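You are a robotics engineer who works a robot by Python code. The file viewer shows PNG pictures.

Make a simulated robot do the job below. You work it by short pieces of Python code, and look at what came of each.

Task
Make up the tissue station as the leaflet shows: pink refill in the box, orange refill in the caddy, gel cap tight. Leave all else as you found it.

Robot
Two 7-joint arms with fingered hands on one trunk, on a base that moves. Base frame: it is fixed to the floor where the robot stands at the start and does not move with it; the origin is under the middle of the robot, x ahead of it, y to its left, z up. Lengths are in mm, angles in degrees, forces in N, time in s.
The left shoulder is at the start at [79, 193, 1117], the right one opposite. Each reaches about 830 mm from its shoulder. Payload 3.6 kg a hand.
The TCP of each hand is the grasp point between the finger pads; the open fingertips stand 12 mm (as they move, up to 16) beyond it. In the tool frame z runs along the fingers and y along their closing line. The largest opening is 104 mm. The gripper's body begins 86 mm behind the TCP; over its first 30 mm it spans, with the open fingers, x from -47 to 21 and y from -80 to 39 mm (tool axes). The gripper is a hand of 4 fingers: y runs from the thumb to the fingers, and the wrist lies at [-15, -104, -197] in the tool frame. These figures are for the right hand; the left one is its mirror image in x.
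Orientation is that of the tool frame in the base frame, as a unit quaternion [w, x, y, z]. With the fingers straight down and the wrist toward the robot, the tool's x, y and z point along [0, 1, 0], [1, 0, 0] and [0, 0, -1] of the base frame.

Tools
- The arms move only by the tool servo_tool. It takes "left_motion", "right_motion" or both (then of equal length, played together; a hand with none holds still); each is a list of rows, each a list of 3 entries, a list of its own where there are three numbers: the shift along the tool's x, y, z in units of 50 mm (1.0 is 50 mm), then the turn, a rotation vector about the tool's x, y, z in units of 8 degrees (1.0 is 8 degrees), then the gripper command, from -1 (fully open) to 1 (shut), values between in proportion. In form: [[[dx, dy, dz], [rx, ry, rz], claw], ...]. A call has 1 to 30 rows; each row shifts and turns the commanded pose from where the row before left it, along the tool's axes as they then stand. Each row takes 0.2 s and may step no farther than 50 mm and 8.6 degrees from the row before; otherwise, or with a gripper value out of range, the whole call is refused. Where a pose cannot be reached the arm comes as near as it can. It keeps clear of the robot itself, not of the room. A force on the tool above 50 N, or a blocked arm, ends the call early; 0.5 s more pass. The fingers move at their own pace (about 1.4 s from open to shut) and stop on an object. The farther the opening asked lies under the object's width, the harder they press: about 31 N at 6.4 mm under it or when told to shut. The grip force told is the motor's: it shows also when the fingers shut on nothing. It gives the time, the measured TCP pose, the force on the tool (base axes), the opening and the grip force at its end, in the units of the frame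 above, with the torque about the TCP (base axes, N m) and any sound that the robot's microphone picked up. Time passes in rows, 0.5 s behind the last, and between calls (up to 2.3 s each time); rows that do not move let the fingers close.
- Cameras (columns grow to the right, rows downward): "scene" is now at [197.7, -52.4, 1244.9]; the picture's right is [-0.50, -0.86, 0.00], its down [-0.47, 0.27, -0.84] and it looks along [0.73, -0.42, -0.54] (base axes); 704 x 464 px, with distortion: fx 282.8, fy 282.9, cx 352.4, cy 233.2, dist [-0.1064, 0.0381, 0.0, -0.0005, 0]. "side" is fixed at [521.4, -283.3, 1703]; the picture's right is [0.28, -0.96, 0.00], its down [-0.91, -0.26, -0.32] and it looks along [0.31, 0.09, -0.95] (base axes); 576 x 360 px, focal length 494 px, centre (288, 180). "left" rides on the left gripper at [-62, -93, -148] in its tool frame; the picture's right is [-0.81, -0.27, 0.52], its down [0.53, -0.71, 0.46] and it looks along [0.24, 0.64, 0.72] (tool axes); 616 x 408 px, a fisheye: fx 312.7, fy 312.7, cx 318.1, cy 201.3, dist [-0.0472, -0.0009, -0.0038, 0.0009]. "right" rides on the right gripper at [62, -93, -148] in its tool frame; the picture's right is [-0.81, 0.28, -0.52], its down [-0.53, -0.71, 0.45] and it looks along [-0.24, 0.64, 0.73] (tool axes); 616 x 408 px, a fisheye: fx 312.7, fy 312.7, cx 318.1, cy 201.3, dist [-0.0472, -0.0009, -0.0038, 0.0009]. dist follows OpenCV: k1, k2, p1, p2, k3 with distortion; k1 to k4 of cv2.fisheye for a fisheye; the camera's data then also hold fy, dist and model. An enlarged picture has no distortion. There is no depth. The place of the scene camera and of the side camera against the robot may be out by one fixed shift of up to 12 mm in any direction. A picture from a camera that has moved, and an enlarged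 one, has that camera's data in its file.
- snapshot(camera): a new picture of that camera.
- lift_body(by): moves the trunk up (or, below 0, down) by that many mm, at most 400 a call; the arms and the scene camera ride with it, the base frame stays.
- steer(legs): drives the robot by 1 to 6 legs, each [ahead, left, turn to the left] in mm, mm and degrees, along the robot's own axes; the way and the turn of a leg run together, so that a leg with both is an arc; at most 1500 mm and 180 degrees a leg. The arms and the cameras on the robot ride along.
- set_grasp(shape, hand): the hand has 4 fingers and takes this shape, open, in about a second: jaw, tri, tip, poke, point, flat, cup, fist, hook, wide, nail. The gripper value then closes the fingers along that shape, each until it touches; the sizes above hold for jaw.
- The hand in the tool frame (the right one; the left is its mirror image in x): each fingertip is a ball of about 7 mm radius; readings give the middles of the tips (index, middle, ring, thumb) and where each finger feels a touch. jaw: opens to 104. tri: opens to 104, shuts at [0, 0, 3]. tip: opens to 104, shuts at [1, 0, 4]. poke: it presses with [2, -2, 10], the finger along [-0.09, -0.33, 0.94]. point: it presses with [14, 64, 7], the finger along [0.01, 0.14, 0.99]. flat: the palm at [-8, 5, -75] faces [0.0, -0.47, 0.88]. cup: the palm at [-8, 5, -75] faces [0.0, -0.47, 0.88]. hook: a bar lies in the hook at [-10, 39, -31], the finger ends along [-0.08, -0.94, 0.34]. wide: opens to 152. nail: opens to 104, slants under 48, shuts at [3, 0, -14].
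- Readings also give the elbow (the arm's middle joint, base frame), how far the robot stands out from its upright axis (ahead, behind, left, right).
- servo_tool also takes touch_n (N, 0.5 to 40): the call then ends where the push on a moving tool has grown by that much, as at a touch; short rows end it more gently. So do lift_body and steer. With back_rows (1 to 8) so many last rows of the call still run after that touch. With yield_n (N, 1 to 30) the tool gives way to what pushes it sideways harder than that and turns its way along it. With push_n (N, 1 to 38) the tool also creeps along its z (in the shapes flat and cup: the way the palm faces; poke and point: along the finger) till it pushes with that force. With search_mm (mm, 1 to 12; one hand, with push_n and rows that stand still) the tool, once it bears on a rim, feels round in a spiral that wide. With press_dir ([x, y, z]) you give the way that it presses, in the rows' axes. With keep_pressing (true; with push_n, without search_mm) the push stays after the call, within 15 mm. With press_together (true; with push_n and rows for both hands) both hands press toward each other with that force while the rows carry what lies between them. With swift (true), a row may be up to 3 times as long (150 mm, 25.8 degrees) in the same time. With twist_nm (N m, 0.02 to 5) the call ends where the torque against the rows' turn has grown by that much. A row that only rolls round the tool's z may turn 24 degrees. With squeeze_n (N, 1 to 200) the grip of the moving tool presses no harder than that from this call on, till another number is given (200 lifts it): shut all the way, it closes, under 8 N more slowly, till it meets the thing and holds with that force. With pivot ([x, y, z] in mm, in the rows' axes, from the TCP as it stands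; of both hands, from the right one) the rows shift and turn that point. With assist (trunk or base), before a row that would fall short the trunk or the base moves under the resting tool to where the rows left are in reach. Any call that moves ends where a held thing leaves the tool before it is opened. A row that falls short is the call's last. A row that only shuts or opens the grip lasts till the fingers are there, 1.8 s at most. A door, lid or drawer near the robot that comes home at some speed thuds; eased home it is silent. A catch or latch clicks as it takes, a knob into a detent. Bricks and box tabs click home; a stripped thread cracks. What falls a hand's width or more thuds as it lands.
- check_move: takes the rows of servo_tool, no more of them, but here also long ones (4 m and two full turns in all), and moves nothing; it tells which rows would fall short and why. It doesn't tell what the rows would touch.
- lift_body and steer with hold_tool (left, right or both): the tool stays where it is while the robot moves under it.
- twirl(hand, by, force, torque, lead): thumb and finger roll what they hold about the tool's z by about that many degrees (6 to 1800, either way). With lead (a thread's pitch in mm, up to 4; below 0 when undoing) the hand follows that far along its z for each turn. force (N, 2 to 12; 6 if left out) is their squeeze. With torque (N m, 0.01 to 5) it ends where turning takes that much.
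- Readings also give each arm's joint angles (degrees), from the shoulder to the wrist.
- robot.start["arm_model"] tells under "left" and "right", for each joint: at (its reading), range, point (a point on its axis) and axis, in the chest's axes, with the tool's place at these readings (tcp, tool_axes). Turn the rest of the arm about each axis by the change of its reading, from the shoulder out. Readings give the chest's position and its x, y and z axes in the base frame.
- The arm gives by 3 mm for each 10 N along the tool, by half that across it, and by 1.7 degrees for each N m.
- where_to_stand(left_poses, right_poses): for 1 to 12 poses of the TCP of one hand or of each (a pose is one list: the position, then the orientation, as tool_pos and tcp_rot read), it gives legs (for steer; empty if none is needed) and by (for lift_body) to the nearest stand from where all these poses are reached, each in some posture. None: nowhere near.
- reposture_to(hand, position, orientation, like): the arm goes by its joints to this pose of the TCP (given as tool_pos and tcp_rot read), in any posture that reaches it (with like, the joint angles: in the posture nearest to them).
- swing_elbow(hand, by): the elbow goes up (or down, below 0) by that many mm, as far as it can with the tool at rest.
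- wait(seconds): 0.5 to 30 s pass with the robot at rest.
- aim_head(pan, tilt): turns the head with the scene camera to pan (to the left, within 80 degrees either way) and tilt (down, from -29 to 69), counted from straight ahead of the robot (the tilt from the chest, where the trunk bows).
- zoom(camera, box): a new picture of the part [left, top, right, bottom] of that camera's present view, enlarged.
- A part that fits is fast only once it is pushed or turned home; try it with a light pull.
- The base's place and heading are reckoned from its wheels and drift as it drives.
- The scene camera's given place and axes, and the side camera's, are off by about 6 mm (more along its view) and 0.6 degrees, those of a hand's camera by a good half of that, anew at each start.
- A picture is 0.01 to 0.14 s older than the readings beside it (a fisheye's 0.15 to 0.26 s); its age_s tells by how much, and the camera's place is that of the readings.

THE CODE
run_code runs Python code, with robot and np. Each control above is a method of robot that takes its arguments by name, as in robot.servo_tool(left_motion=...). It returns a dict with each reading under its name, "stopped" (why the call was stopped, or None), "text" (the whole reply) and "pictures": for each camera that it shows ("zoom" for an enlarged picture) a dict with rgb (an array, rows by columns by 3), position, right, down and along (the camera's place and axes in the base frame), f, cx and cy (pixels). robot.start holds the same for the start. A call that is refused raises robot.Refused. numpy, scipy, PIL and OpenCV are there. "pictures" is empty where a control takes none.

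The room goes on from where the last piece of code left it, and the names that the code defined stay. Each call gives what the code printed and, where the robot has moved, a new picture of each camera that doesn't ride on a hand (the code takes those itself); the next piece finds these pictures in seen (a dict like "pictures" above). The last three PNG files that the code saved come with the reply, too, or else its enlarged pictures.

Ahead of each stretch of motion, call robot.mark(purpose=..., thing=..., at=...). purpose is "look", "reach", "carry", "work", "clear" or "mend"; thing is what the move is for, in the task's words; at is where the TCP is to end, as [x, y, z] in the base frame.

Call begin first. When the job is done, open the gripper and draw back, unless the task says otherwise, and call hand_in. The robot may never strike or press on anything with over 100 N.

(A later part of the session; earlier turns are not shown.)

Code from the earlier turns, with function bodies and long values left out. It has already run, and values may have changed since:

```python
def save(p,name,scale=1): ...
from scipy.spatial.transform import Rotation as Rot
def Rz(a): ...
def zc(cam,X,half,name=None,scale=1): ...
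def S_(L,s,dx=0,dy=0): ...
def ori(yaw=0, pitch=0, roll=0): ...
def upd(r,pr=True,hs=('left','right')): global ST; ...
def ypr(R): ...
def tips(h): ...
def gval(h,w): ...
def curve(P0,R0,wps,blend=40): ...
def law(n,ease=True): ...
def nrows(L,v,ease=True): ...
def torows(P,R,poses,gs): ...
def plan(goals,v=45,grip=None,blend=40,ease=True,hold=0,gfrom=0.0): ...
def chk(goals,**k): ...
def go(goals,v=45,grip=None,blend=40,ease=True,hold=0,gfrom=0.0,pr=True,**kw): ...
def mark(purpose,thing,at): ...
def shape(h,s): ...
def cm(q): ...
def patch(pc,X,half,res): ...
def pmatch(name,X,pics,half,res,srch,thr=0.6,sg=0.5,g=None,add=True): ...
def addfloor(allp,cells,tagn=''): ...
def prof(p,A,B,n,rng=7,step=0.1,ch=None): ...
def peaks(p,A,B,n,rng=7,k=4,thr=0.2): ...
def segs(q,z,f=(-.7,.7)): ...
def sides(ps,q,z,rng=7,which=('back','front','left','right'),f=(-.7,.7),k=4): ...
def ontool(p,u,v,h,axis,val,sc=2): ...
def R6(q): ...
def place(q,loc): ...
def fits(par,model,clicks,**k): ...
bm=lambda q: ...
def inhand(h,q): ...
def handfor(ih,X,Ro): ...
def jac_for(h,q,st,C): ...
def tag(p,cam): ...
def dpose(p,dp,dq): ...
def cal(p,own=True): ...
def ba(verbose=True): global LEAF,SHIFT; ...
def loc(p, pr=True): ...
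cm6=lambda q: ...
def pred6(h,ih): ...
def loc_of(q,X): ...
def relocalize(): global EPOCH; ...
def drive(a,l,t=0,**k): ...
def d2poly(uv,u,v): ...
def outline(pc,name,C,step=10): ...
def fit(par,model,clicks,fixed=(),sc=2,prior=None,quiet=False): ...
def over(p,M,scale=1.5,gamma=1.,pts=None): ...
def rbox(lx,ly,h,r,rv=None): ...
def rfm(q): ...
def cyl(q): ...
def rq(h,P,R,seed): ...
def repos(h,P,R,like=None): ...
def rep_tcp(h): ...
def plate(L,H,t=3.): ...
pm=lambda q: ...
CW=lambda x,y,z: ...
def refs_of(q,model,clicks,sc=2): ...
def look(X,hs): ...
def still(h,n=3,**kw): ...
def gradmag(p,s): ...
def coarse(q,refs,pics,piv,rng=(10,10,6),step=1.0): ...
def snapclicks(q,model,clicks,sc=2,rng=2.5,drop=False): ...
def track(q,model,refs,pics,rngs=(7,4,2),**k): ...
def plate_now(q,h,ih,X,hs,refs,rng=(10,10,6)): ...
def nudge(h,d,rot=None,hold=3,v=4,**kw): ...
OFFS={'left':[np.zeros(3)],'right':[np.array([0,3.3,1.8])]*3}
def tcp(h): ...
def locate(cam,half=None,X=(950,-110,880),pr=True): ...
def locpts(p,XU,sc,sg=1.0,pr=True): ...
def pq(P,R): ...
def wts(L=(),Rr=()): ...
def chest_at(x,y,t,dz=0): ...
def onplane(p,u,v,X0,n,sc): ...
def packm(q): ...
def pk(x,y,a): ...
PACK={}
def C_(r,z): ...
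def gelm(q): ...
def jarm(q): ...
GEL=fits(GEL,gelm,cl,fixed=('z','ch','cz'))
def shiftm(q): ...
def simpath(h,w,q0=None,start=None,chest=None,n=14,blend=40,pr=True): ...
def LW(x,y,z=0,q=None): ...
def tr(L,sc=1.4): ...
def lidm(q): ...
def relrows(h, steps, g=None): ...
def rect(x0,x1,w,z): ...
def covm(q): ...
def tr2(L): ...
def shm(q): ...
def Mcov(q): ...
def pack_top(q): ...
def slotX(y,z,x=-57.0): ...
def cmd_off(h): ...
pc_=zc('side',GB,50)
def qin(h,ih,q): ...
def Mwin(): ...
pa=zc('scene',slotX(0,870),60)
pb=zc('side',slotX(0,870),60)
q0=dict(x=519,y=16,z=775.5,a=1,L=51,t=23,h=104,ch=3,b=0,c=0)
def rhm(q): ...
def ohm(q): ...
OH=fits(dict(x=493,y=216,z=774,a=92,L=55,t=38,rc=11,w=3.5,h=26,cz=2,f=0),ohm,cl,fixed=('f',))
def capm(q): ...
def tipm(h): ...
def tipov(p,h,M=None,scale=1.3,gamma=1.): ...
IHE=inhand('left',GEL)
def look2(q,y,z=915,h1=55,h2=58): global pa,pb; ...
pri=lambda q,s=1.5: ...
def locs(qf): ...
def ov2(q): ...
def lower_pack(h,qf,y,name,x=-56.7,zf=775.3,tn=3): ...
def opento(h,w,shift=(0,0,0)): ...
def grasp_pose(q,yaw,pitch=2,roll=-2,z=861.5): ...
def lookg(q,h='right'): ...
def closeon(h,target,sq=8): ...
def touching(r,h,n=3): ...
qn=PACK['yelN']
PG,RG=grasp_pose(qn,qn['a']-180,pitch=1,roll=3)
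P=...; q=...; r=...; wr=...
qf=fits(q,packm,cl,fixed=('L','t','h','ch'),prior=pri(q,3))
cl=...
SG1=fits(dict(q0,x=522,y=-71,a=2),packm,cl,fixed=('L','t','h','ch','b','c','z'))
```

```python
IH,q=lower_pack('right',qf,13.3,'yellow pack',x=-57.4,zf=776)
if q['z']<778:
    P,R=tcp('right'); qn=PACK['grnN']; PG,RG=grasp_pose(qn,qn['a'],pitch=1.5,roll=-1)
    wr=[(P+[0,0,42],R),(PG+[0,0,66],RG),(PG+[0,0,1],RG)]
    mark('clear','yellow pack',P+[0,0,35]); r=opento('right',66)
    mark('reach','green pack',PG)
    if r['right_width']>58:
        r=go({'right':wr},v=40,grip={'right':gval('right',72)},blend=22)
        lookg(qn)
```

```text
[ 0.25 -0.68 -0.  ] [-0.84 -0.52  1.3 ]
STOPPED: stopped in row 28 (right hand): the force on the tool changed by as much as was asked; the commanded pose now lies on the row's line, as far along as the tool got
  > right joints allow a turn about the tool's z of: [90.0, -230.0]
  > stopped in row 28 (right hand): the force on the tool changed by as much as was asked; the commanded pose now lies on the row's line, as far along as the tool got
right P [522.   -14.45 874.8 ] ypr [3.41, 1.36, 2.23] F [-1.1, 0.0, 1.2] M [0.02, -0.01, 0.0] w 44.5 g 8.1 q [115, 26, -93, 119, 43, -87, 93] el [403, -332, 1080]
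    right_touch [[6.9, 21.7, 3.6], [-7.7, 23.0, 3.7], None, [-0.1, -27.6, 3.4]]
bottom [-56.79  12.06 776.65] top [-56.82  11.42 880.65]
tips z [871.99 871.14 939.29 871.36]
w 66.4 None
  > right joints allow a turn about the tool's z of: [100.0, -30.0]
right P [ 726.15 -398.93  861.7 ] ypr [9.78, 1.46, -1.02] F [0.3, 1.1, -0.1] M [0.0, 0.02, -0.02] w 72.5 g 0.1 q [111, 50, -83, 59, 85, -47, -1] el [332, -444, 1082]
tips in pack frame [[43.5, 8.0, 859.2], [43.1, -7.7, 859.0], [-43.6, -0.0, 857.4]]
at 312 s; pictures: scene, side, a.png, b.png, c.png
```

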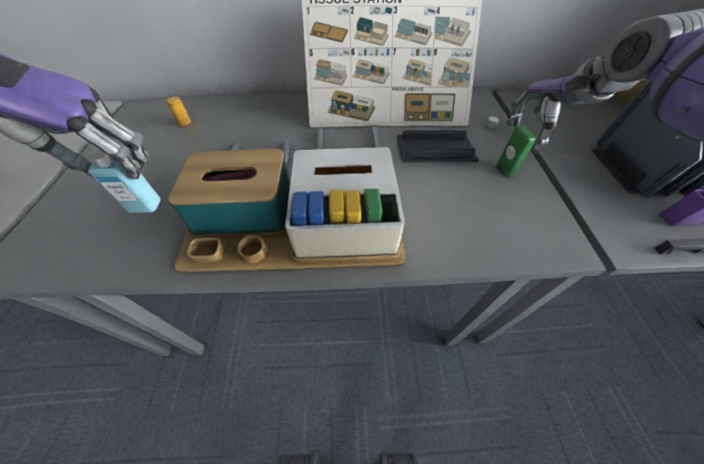

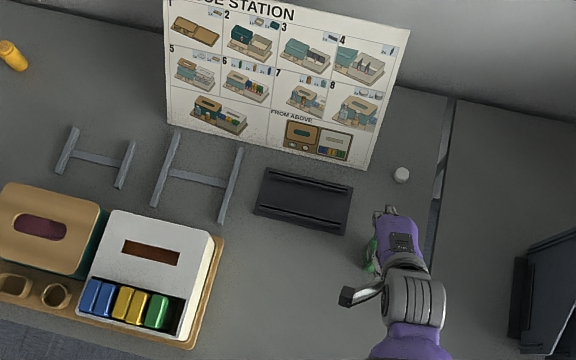

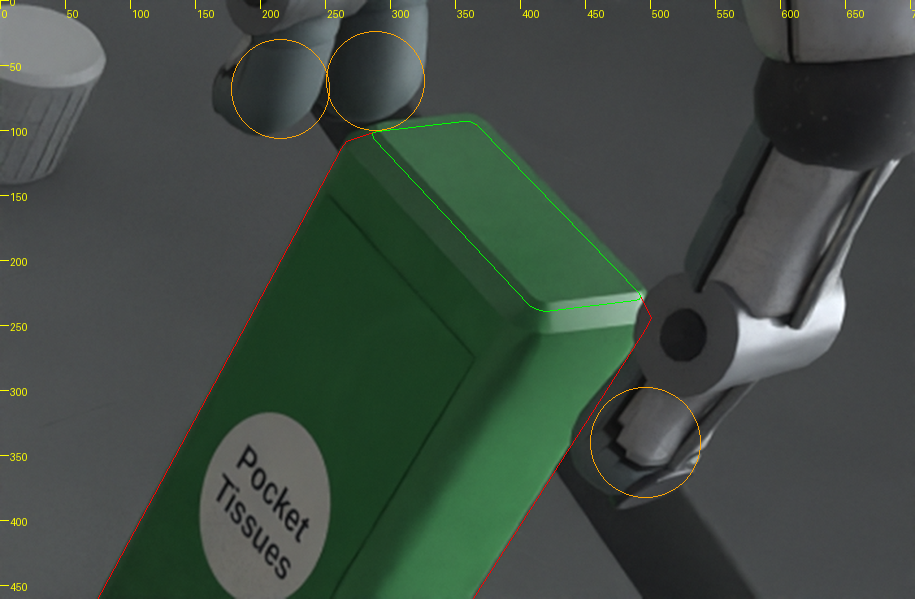

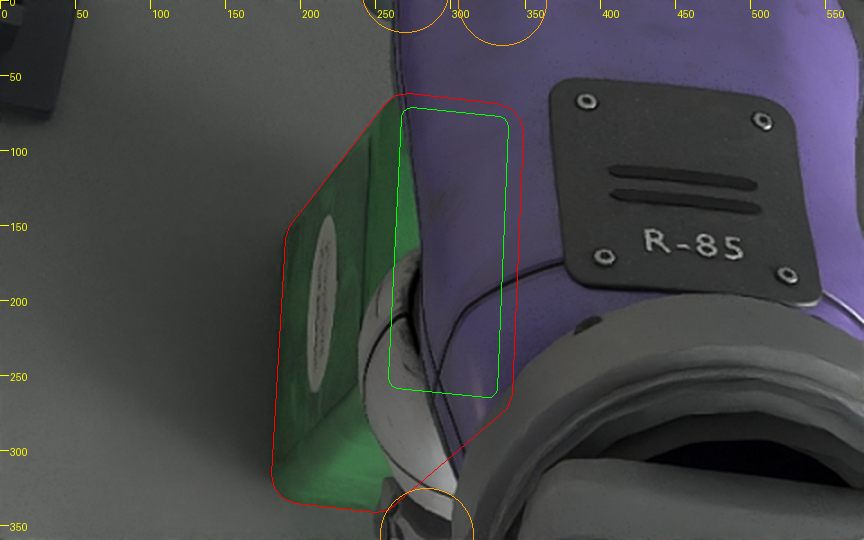

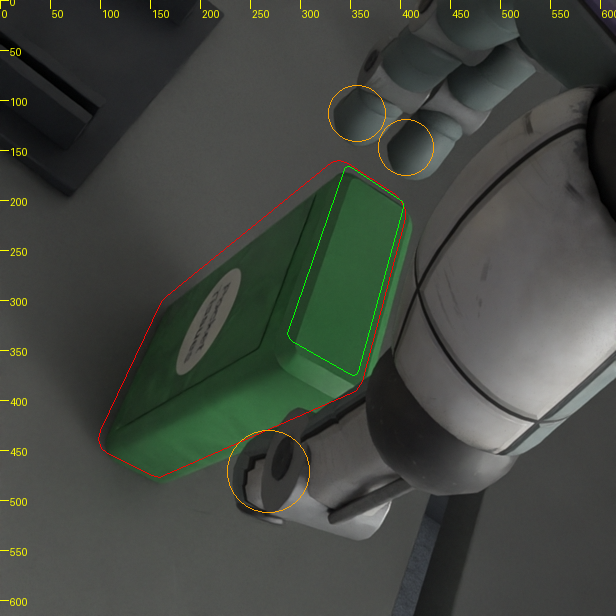

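```python
r=closeon('right',PG+[0.6,-1.2,0.3])
if touching(r,'right') and r['right_grasp_force']>5:
    IH=inhand('right',qn); P,R=tcp('right'); Ph_,Rh_=handfor(IH,slotX(-70.5,885),Rz(2.09))
    wr=[(P+[0,0,60],R),(Ph_+[35,-60,16],Rh_),(Ph_,Rh_)]
    mark('carry','green pack',Ph_)
    r=go({'right':wr},v=42,blend=30,hold=1)
    q=qin('right',IH,qn); locs(q); look2(q,-60,915,55,58)
```

```text
> right joints allow a turn about the tool's z of: [100.0, -30.0]
right P [ 727.25 -400.33  863.3 ] ypr [9.62, 1.53, -1.11] F [0.0, 0.1, -0.8] M [-0.01, 0.0, -0.04] w 46.2 g 8.3 q [111, 50, -83, 58, 85, -47, -2] el [334, -441, 1079]
    right_touch [[9.2, 23.4, 4.3], [-5.8, 22.0, 4.0], None, [0.0, -26.9, 3.4]]
  > right joints allow a turn about the tool's z of: [130.0, -230.0]
right P [522.52 -99.75 987.9 ] ypr [2.32, 1.43, -1.33] F [-0.3, -0.3, -0.2] M [-0.02, 0.01, 0.01] w 43.7 g 7.9 q [130, 40, -86, 126, 62, -90, 82] el [369, -402, 1155]
    right_touch [[9.1, 24.1, 3.7], [-6.4, 22.4, 3.6], None, [1.0, -27.5, 2.7]]
bottom [-58.71 -71.   886.3 ] top [-58.53 -70.6  990.3 ]
at 316 s; pictures: scene, side, a.png, b.png
```

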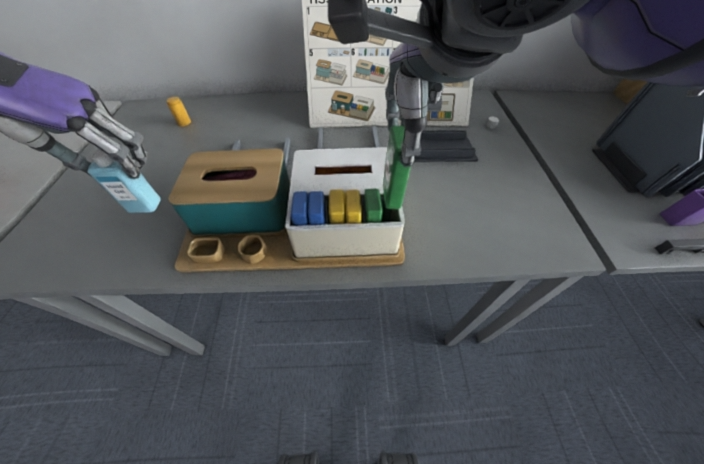

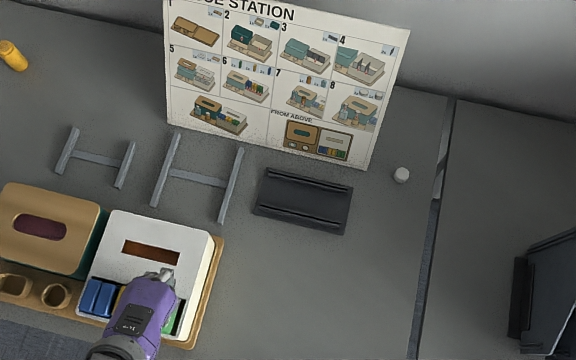

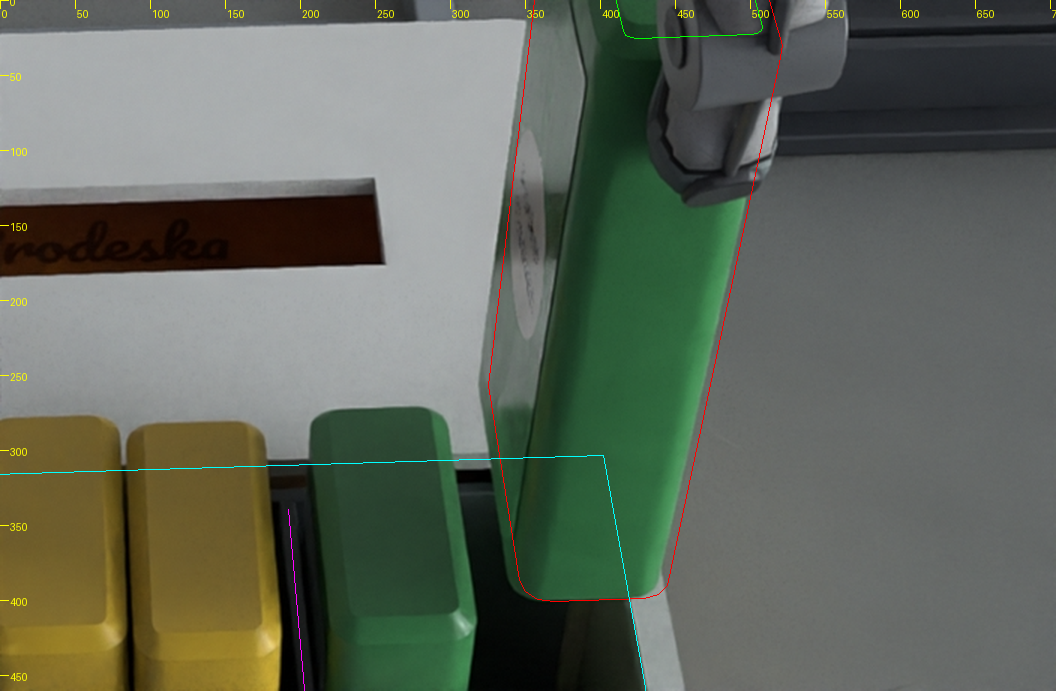

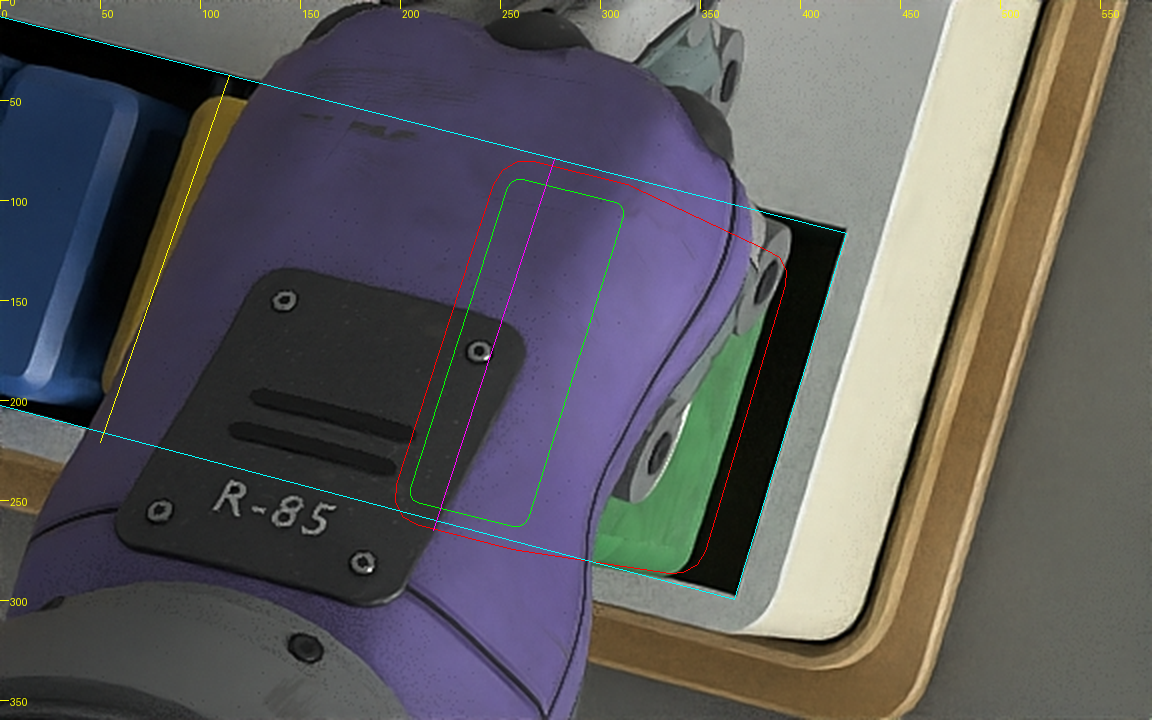

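```python
cl=[(pa,'H',S_([(522,60),(500,220),(484,340),(490,450),(503,540),(560,600),(610,600),(667,530),(700,385),(728,260)],1.5)),
    (pb,'H',S_([(610,564),(650,571),(700,525),(725,440),(748,365)],2))]
qf=fits(q,packm,cl,fixed=('L','t','h','ch'),prior=pri(q,3)); locs(qf); ov2(qf)
```

```text
x=520.24(0.2) y=-97.23(0.1) z=886.63(0.4) a=2.47(0.2) b=2.21(0.9) c=0.83(0.3) | res rms 0.44 max 1.1
bottom [-59.87 -69.15 886.63] top [-55.85 -70.63 990.54]
at 316 s; pictures: a.png, b.png
```

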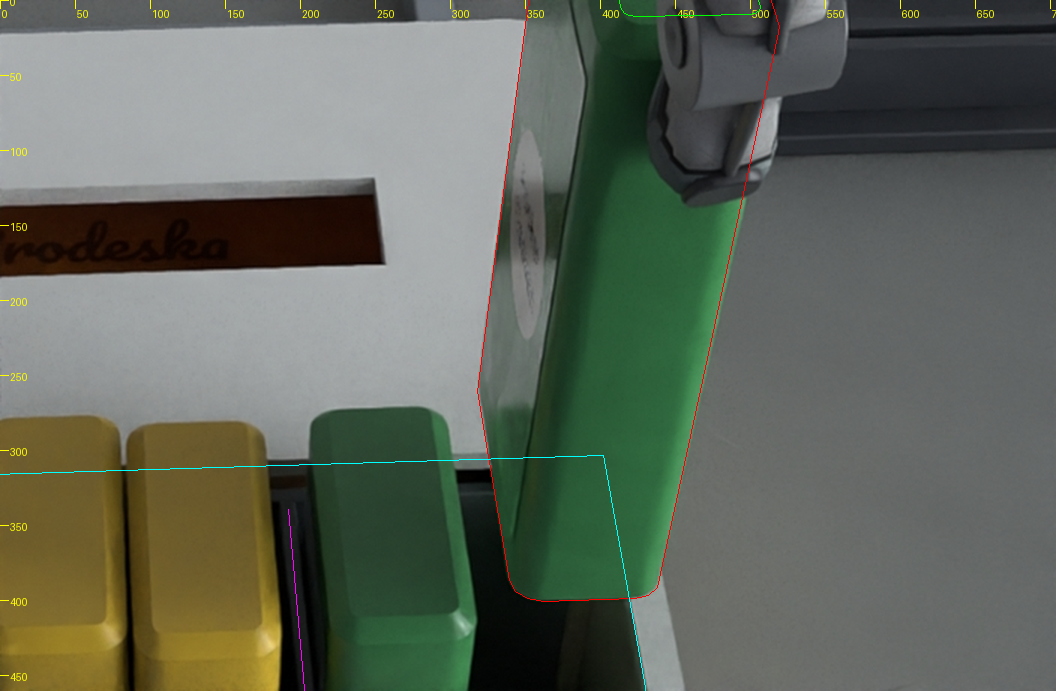

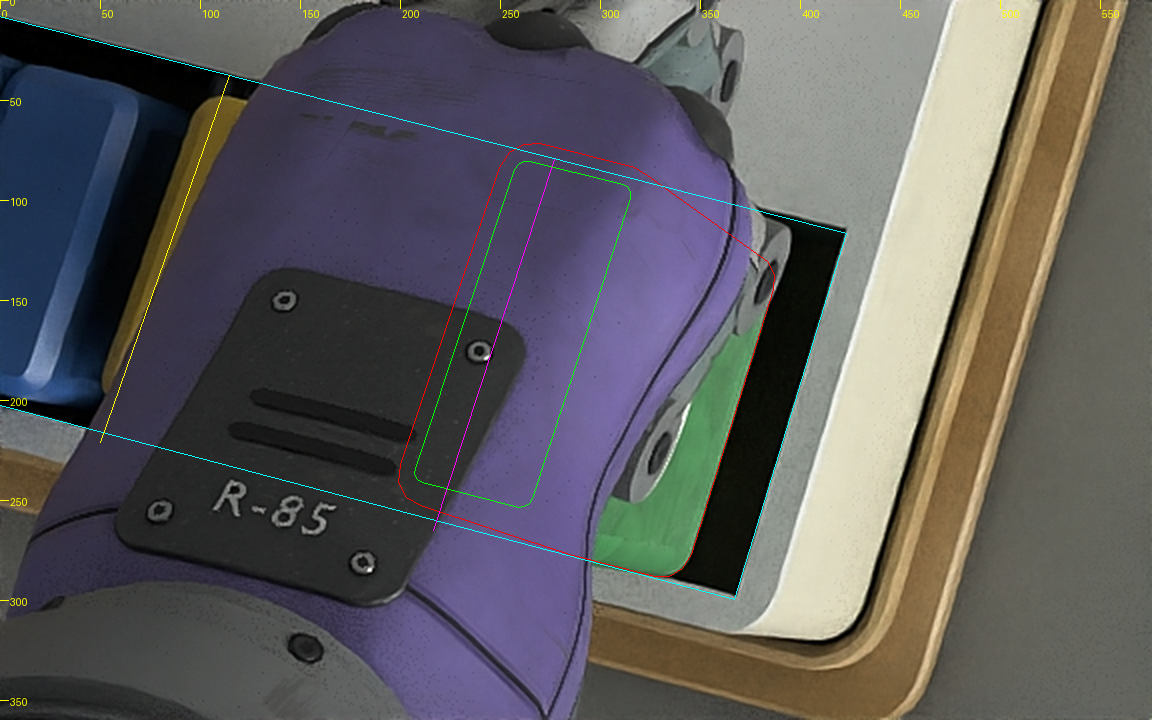

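```python
qf=fits(dict(qf,b=0.5),packm,cl,fixed=('L','t','h','ch','b'),prior=pri(q,3)); locs(qf)
IH,q=lower_pack('right',qf,-68.9,'green pack',x=-57.4,zf=776)
look2(q,-50,870,45,55)
```

```text
x=520.45(0.1) y=-97.27(0.1) z=887.17(0.2) a=2.30(0.2) c=0.40(0.1) | res rms 0.53 max 1.2
bottom [-59.65 -69.19 887.17] top [-58.74 -69.91 991.17]
[1.33 1.03 0.03] [-0.38 -0.51 -0.21]
STOPPED: stopped in row 28 (right hand): the force on the tool changed by as much as was asked; the commanded pose now lies on the row's line, as far along as the tool got
  > right joints allow a turn about the tool's z of: [90.0, -240.0]
  > stopped in row 28 (right hand): the force on the tool changed by as much as was asked; the commanded pose now lies on the row's line, as far along as the tool got
right P [ 523.32 -101.35  876.  ] ypr [1.76, 2.09, -1.33] F [-0.6, -1.4, 1.6] M [0.0, -0.01, -0.01] w 44.9 g 7.9 q [117, 40, -95, 126, 43, -84, 88] el [370, -401, 1093]
    right_touch [[8.6, 22.7, 3.9], [-7.0, 21.9, 3.3], None, [-0.2, -26.9, 2.4]]
bottom [-57.74 -70.81 775.26] top [-58.02 -71.53 879.25]
tips z [872.75 872.27 942.22 871.51]
at 322 s; pictures: scene, side, a.png, b.png
```

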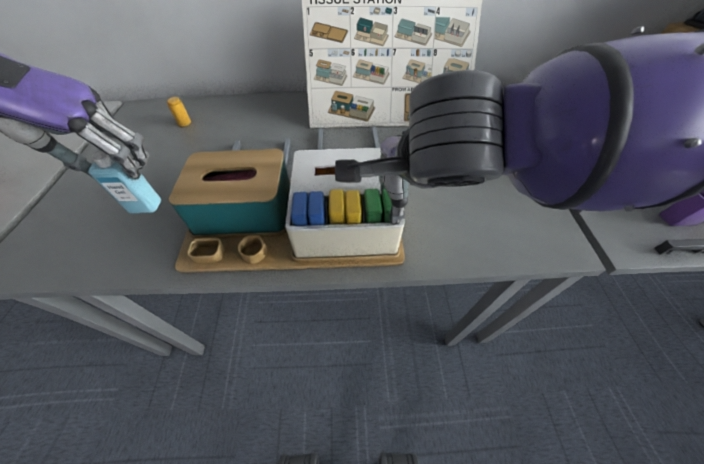

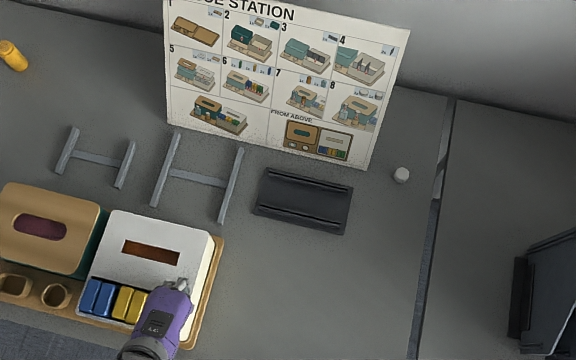

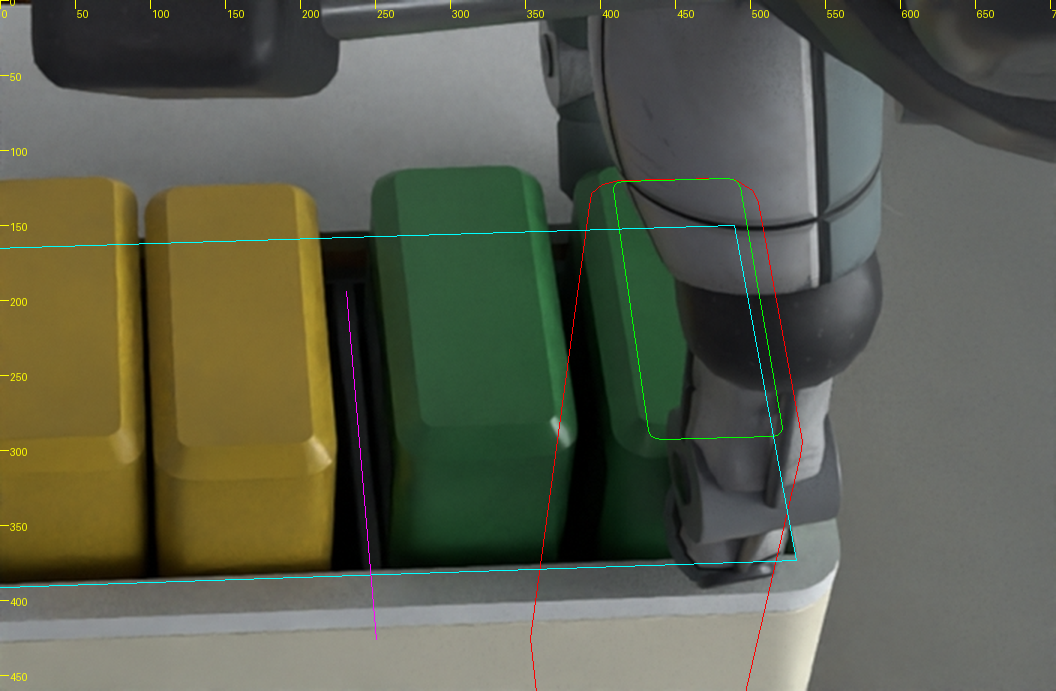

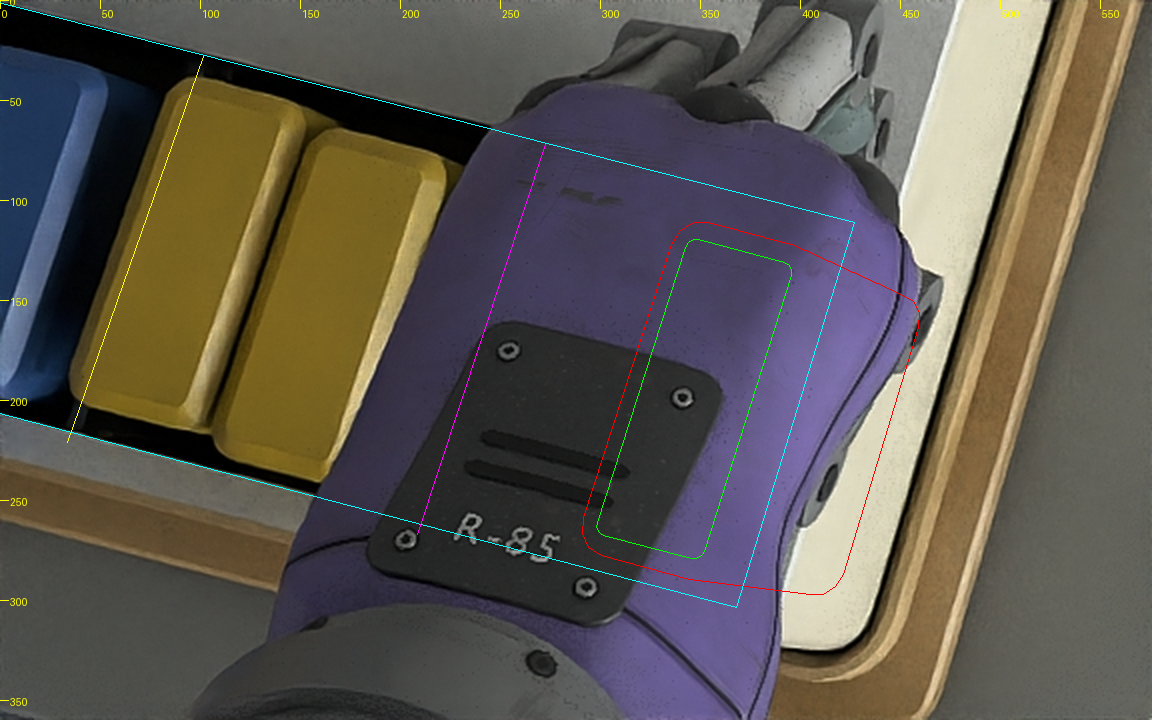

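```python
OFFS['left']=[np.array([-0.1,3.2,1.6])]
P,R=tcp('right'); mark('clear','green pack',P+[0,0,35]); r=opento('right',66)
wr=[(P+[0,0,45],R),(np.array([640,-380,945.]),ori(10,2,0))]
Pl,Rl=tcp('left'); Pe,Re=handfor(IHE,[495.5,217.8,806],Rz(91.8)); print(Pe,ypr(Re))
wl=[(Pe+[0,6,45],Re),(Pe,Re)]
mark('carry','gel bottle',Pe)
if r['right_width']>58:
    r=go({'left':wl,'right':wr},v=40,blend=25,hold=1)
q=qin('left',IHE,GEL); print(q)
def lookh(q,model,H,hm,X,h1=50,h2=50):
    global pa,pb,pc_
    pa=zc('scene',X,h1); pb=zc('side',X,h2); pc_=zc('left',X+[0,0,-20],120)
    ovh(q,model,H,hm)
def ovh(q,model,H,hm):
    M=dict(model(q)); M.update({k+'2':v for k,v in hm(H).items() if k in('out','inn')})
    save(over(pa,M,1.5),'a.png'); save(over(pb,M,2),'b.png'); save(over(pc_,M,1.3),'c.png')
lookh(q,gelm,OH,ohm,np.array([495.5,218,835.]),58,50)
```

```text
w 65.3 None
[496.03 218.78 876.4 ] [-88.38, 3.21, 9.83]
  > left joints allow a turn about the tool's z of: [140.0, -190.0]
  > right joints allow a turn about the tool's z of: [150.0, -80.0]
left P [497.21 217.98 876.9 ] ypr [-88.27, 3.26, 10.05] F [0.1, -0.2, -1.1] M [0.02, 0.03, 0.01] w 38.3 g 7.9 q [95, 75, -69, 108, 115, -60, -70] el [211, 457, 1085]
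    left_touch [[-8.6, 20.3, 3.4], [7.0, 20.2, 3.2], None, [-1.3, -24.3, 3.2]]
right P [ 638.67 -378.15  945.  ] ypr [10.25, 2.04, 0.06] F [0.0, 0.2, -0.3] M [0.02, 0.02, 0.01] w 65.4 g 0.1 q [122, 68, -87, 91, 80, -55, 16] el [258, -502, 1122]
{'x': np.float64(496.9503091275627), 'y': np.float64(216.93798064292986), 'z': np.float64(806.4993712857104), 'a': np.float64(91.92328784826034), 'L': 45.73372386690257, 't': 29.612748782070224, 'h': 82.14037029519424, 'ch': 3, 'cz': 5, 'rc': 7.2893442652944715, 'rn': 9.377788529338822, 'ht': 95.04147114304723, 'b': np.float64(0.0559931886230034), 'c': np.float64(-0.21635163568496885)}
at 327 s; pictures: scene, side, a.png, b.png, c.png
```

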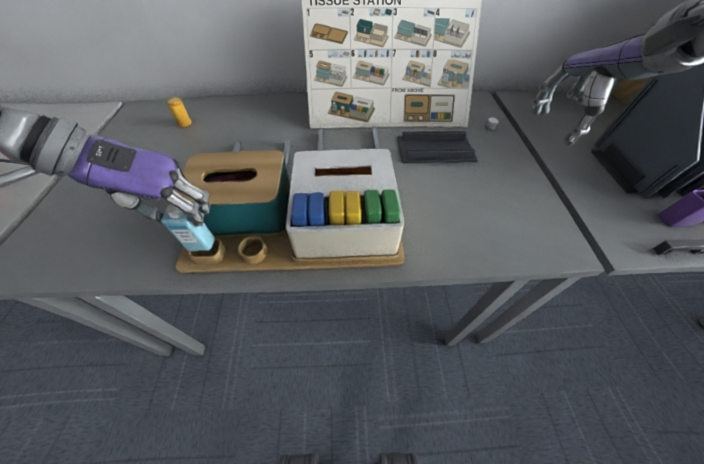

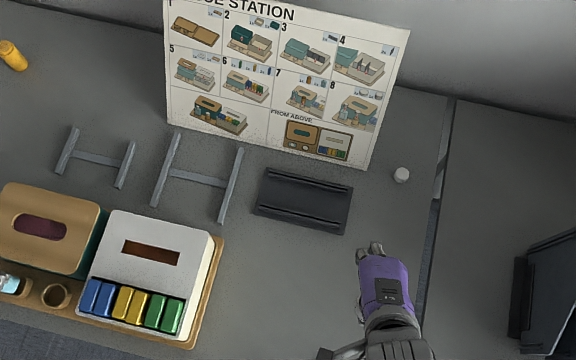

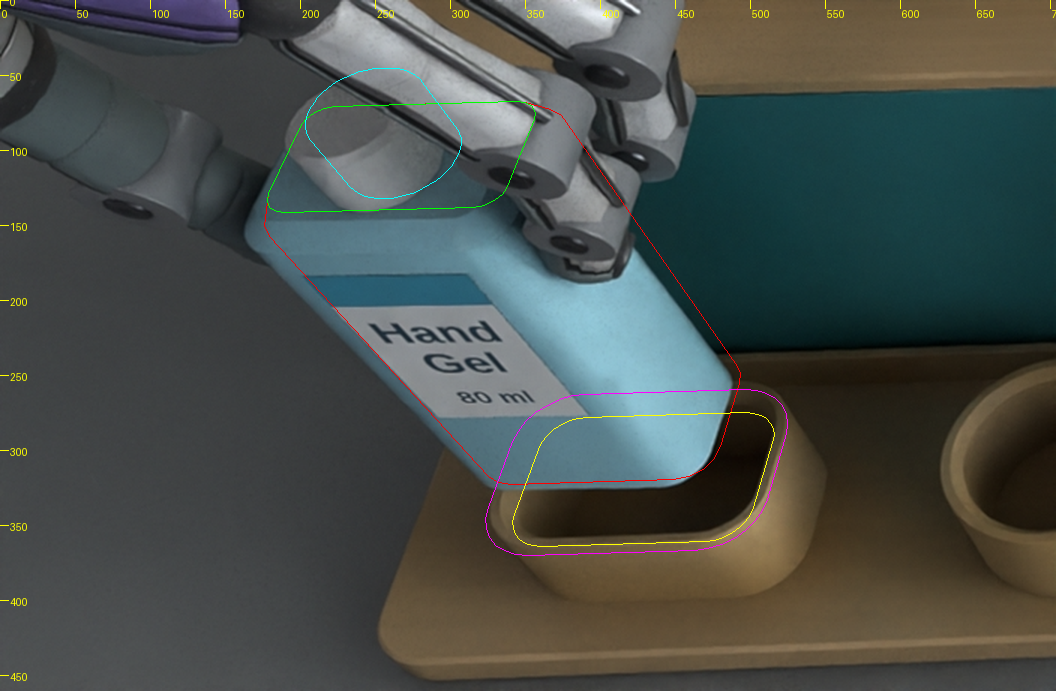

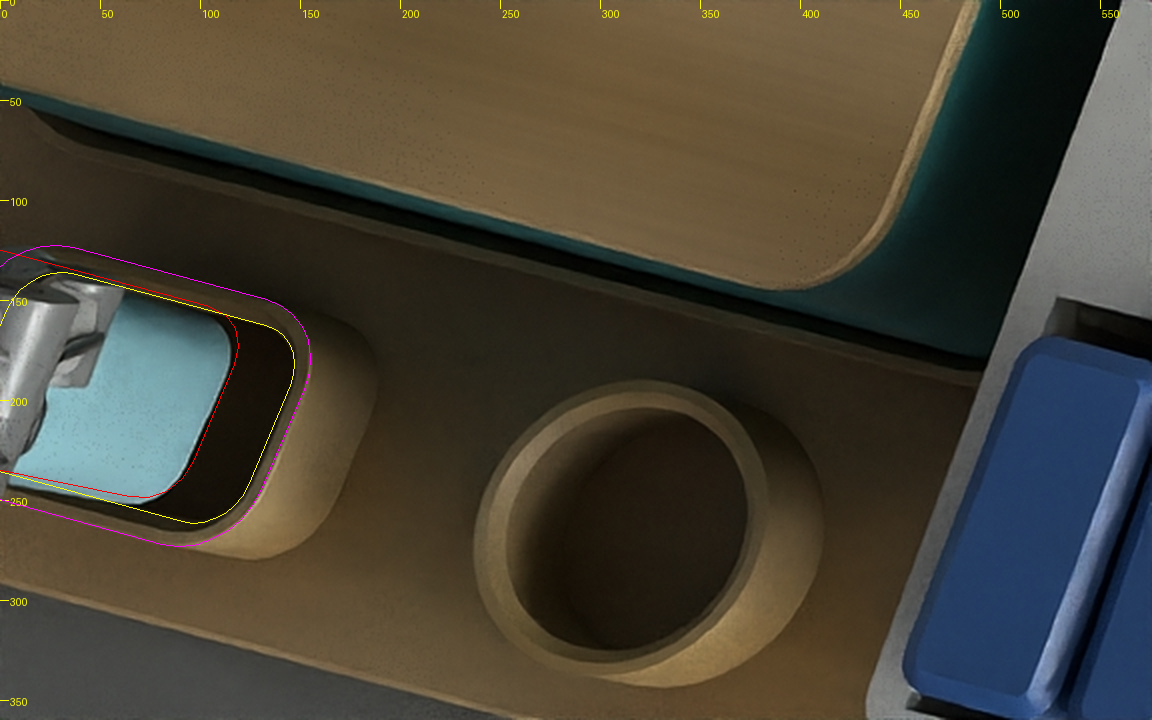

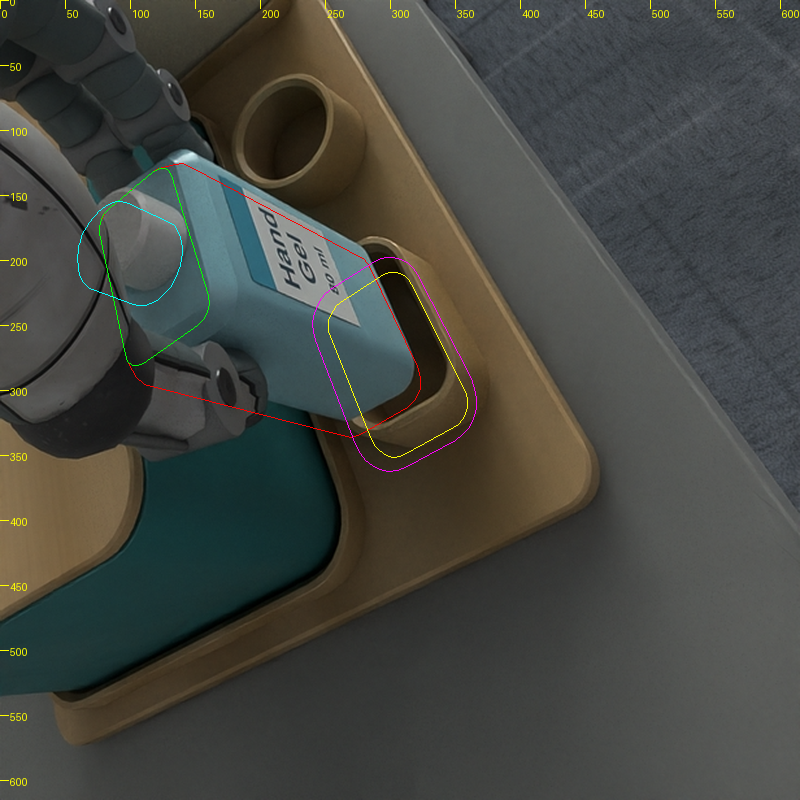

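```python
clg=[(pa,'H',S_([(262,192),(246,235),(300,296),(380,382),(460,463),(560,489),(650,488),(715,445),(730,395),(700,328),(655,272)],1.5)),
     (pa,'top',S_([(330,221),(440,218)],1.5)),
     (pa,'Hn',S_([(287,135),(300,108),(320,180),(370,210)],1.5)),
     (pb,'H',S_([(150,302),(205,316),(230,360),(205,425),(180,480),(110,500),(40,490)],2))]
qf=fits(q,gelm,clg,fixed=('L','t','h','ch','cz','rc','rn','ht'),prior=pri(q,3))
clh=[(pa,'out',S_([(491,530),(600,551),(690,548),(785,420),(760,386)],1.5)),
     (pa,'Ho',S_([(620,600),(720,598),(820,500),(540,578)],1.5)),
     (pa,'inn',S_([(600,538),(680,535),(765,450),(750,500)],1.5)),
     (pb,'out',S_([(150,271),(250,297),(40,512),(140,538)],2)),
     (pb,'Ho',S_([(372,400),(350,465),(260,558)],2)),
     (pb,'inn',S_([(100,500+3),(160,518),(285,400),(262,455)],2))]
OH2=fits(dict(OH),ohm,clh,fixed=('f','L','t','rc','w','h','cz'))
ovh(qf,gelm,OH2,ohm)
```

```text
x=495.66(0.1) y=217.86(0.2) z=806.08(0.3) a=90.96(0.5) b=1.09(0.2) c=-0.67(0.2) | res rms 1.27 max 4.2
x=495.75(0.1) y=217.39(0.2) z=771.71(0.2) a=91.28(0.5) | res rms 1.51 max 3.4
at 327 s; pictures: a.png, b.png, c.png
```

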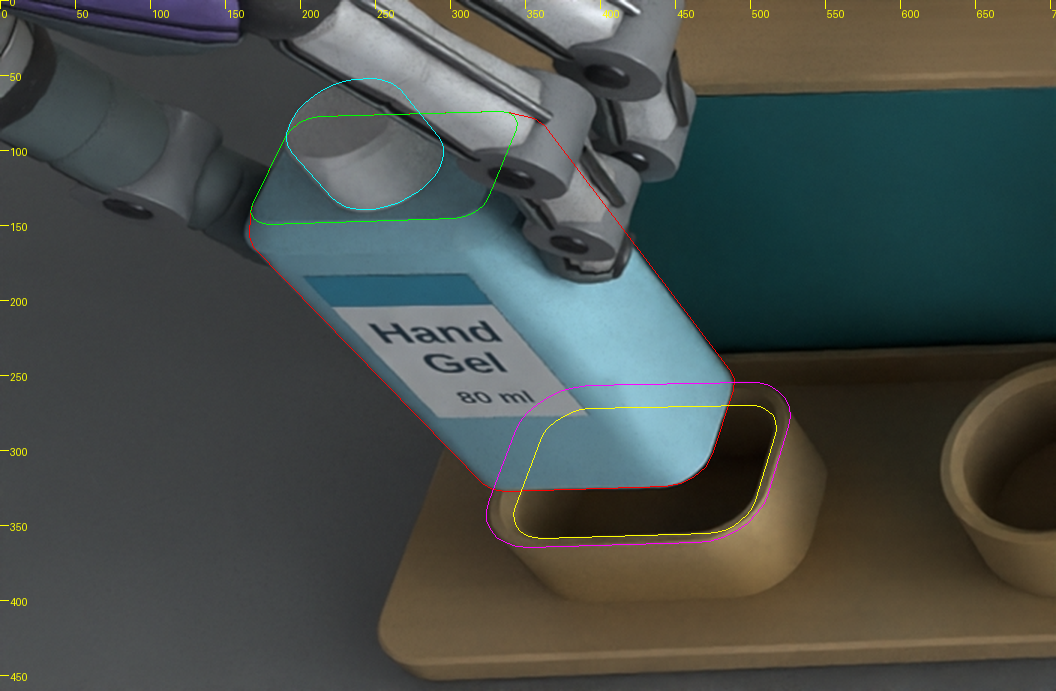

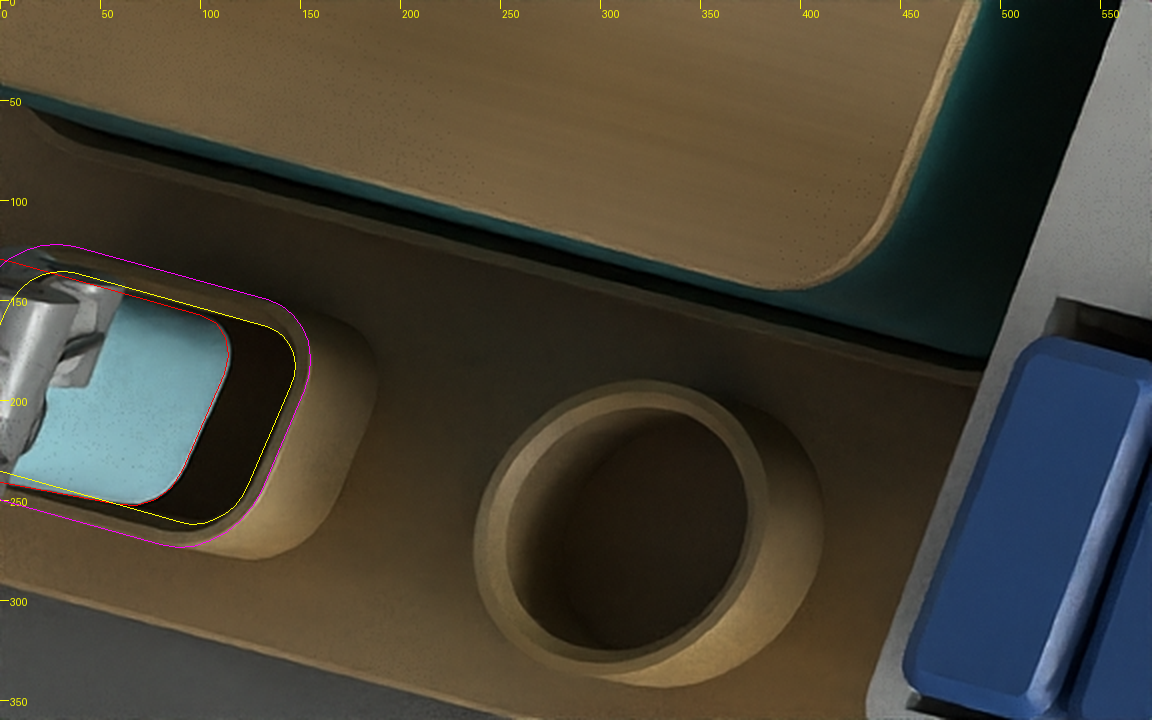

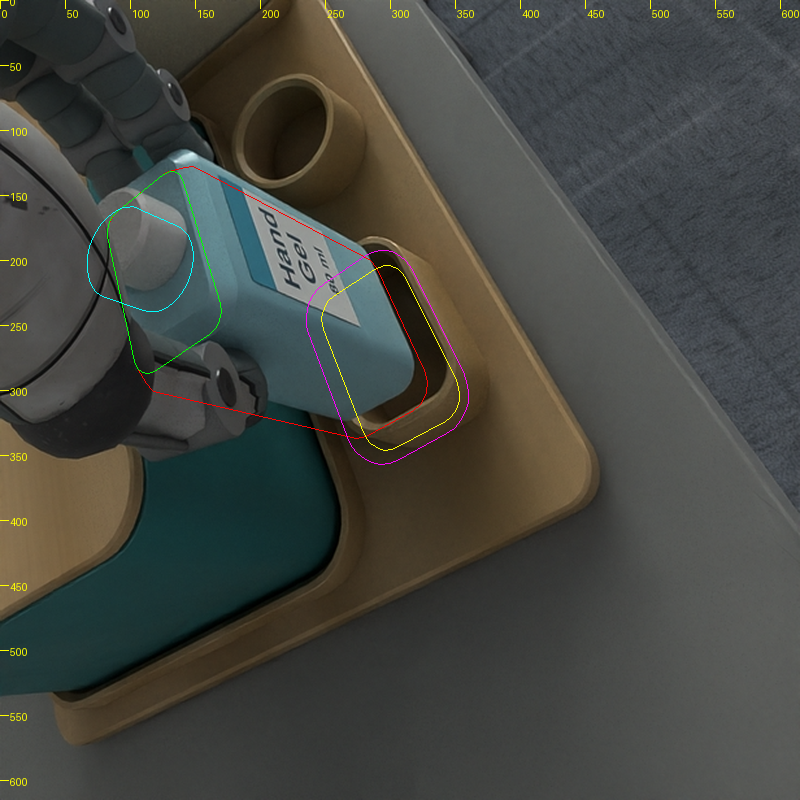

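```python
def lower_to(h,qf,X,Rt_,name,tn=3,extra=3.5,step=3.):
    ih=inhand(h,qf); P,R=tcp(h)
    Pt,Rt=handfor(ih,[X[0],X[1],qf['z']],Rt_); d=Pt-P; Qr=Rot.from_matrix(Rt@R.T); print(d,Qr.as_rotvec(degrees=True))
    D=qf['z']-X[2]; mark('carry',name,P+d+[0,0,-D])
    zs=[-0.5,-2.5]+list(np.linspace(-5,-D+2,int(np.ceil((D-7)/step))+1))+list(np.arange(-D+0.5,-D-extra-.1,-1.5))
    steps=[(d*0.6+[0,0,zs[0]],(Qr**0.6).as_matrix())]+[(d+[0,0,z],Qr.as_matrix()) for z in zs[1:]]
    r=robot.servo_tool(**{h+'_motion':relrows(h,steps[:30])},touch_n=tn); upd(r,True,[h])
    q=qin(h,ih,qf); print({k:round(float(q[k]),2) for k in 'xyzabc'}); return ih,q
IHE,q=lower_to('left',qf,[495.7,217.4,772],Rz(91.6),'gel bottle',tn=4)
lookh(q,gelm,OH2,ohm,np.array([495.5,218,815.]),58,50)
```

```text
[ 0.91 -1.77 -0.03] [1.08 0.7  0.63]
STOPPED: stopped in row 16 (left hand): the force on the tool changed by as much as was asked; the commanded pose now lies on the row's line, as far along as the tool got
  > left joints allow a turn about the tool's z of: [150.0, -40.0]
  > stopped in row 16 (left hand): the force on the tool changed by as much as was asked; the commanded pose now lies on the row's line, as far along as the tool got
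left P [497.81 216.78 842.9 ] ypr [-87.47, 2.16, 9.25] F [0.6, -0.1, 0.4] M [-0.02, 0.02, 0.02] w 39.0 g 7.7 q [91, 73, -70, 106, 111, -57, -70] el [220, 451, 1073]
    left_touch [[-8.6, 20.9, 3.8], [7.7, 20.3, 3.7], None, [-0.7, -25.9, 2.8]]
{'x': 495.22, 'y': 217.95, 'z': 772.12, 'a': 91.73, 'b': 0.01, 'c': 0.14}
at 330 s; pictures: scene, side, a.png, b.png, c.png
```

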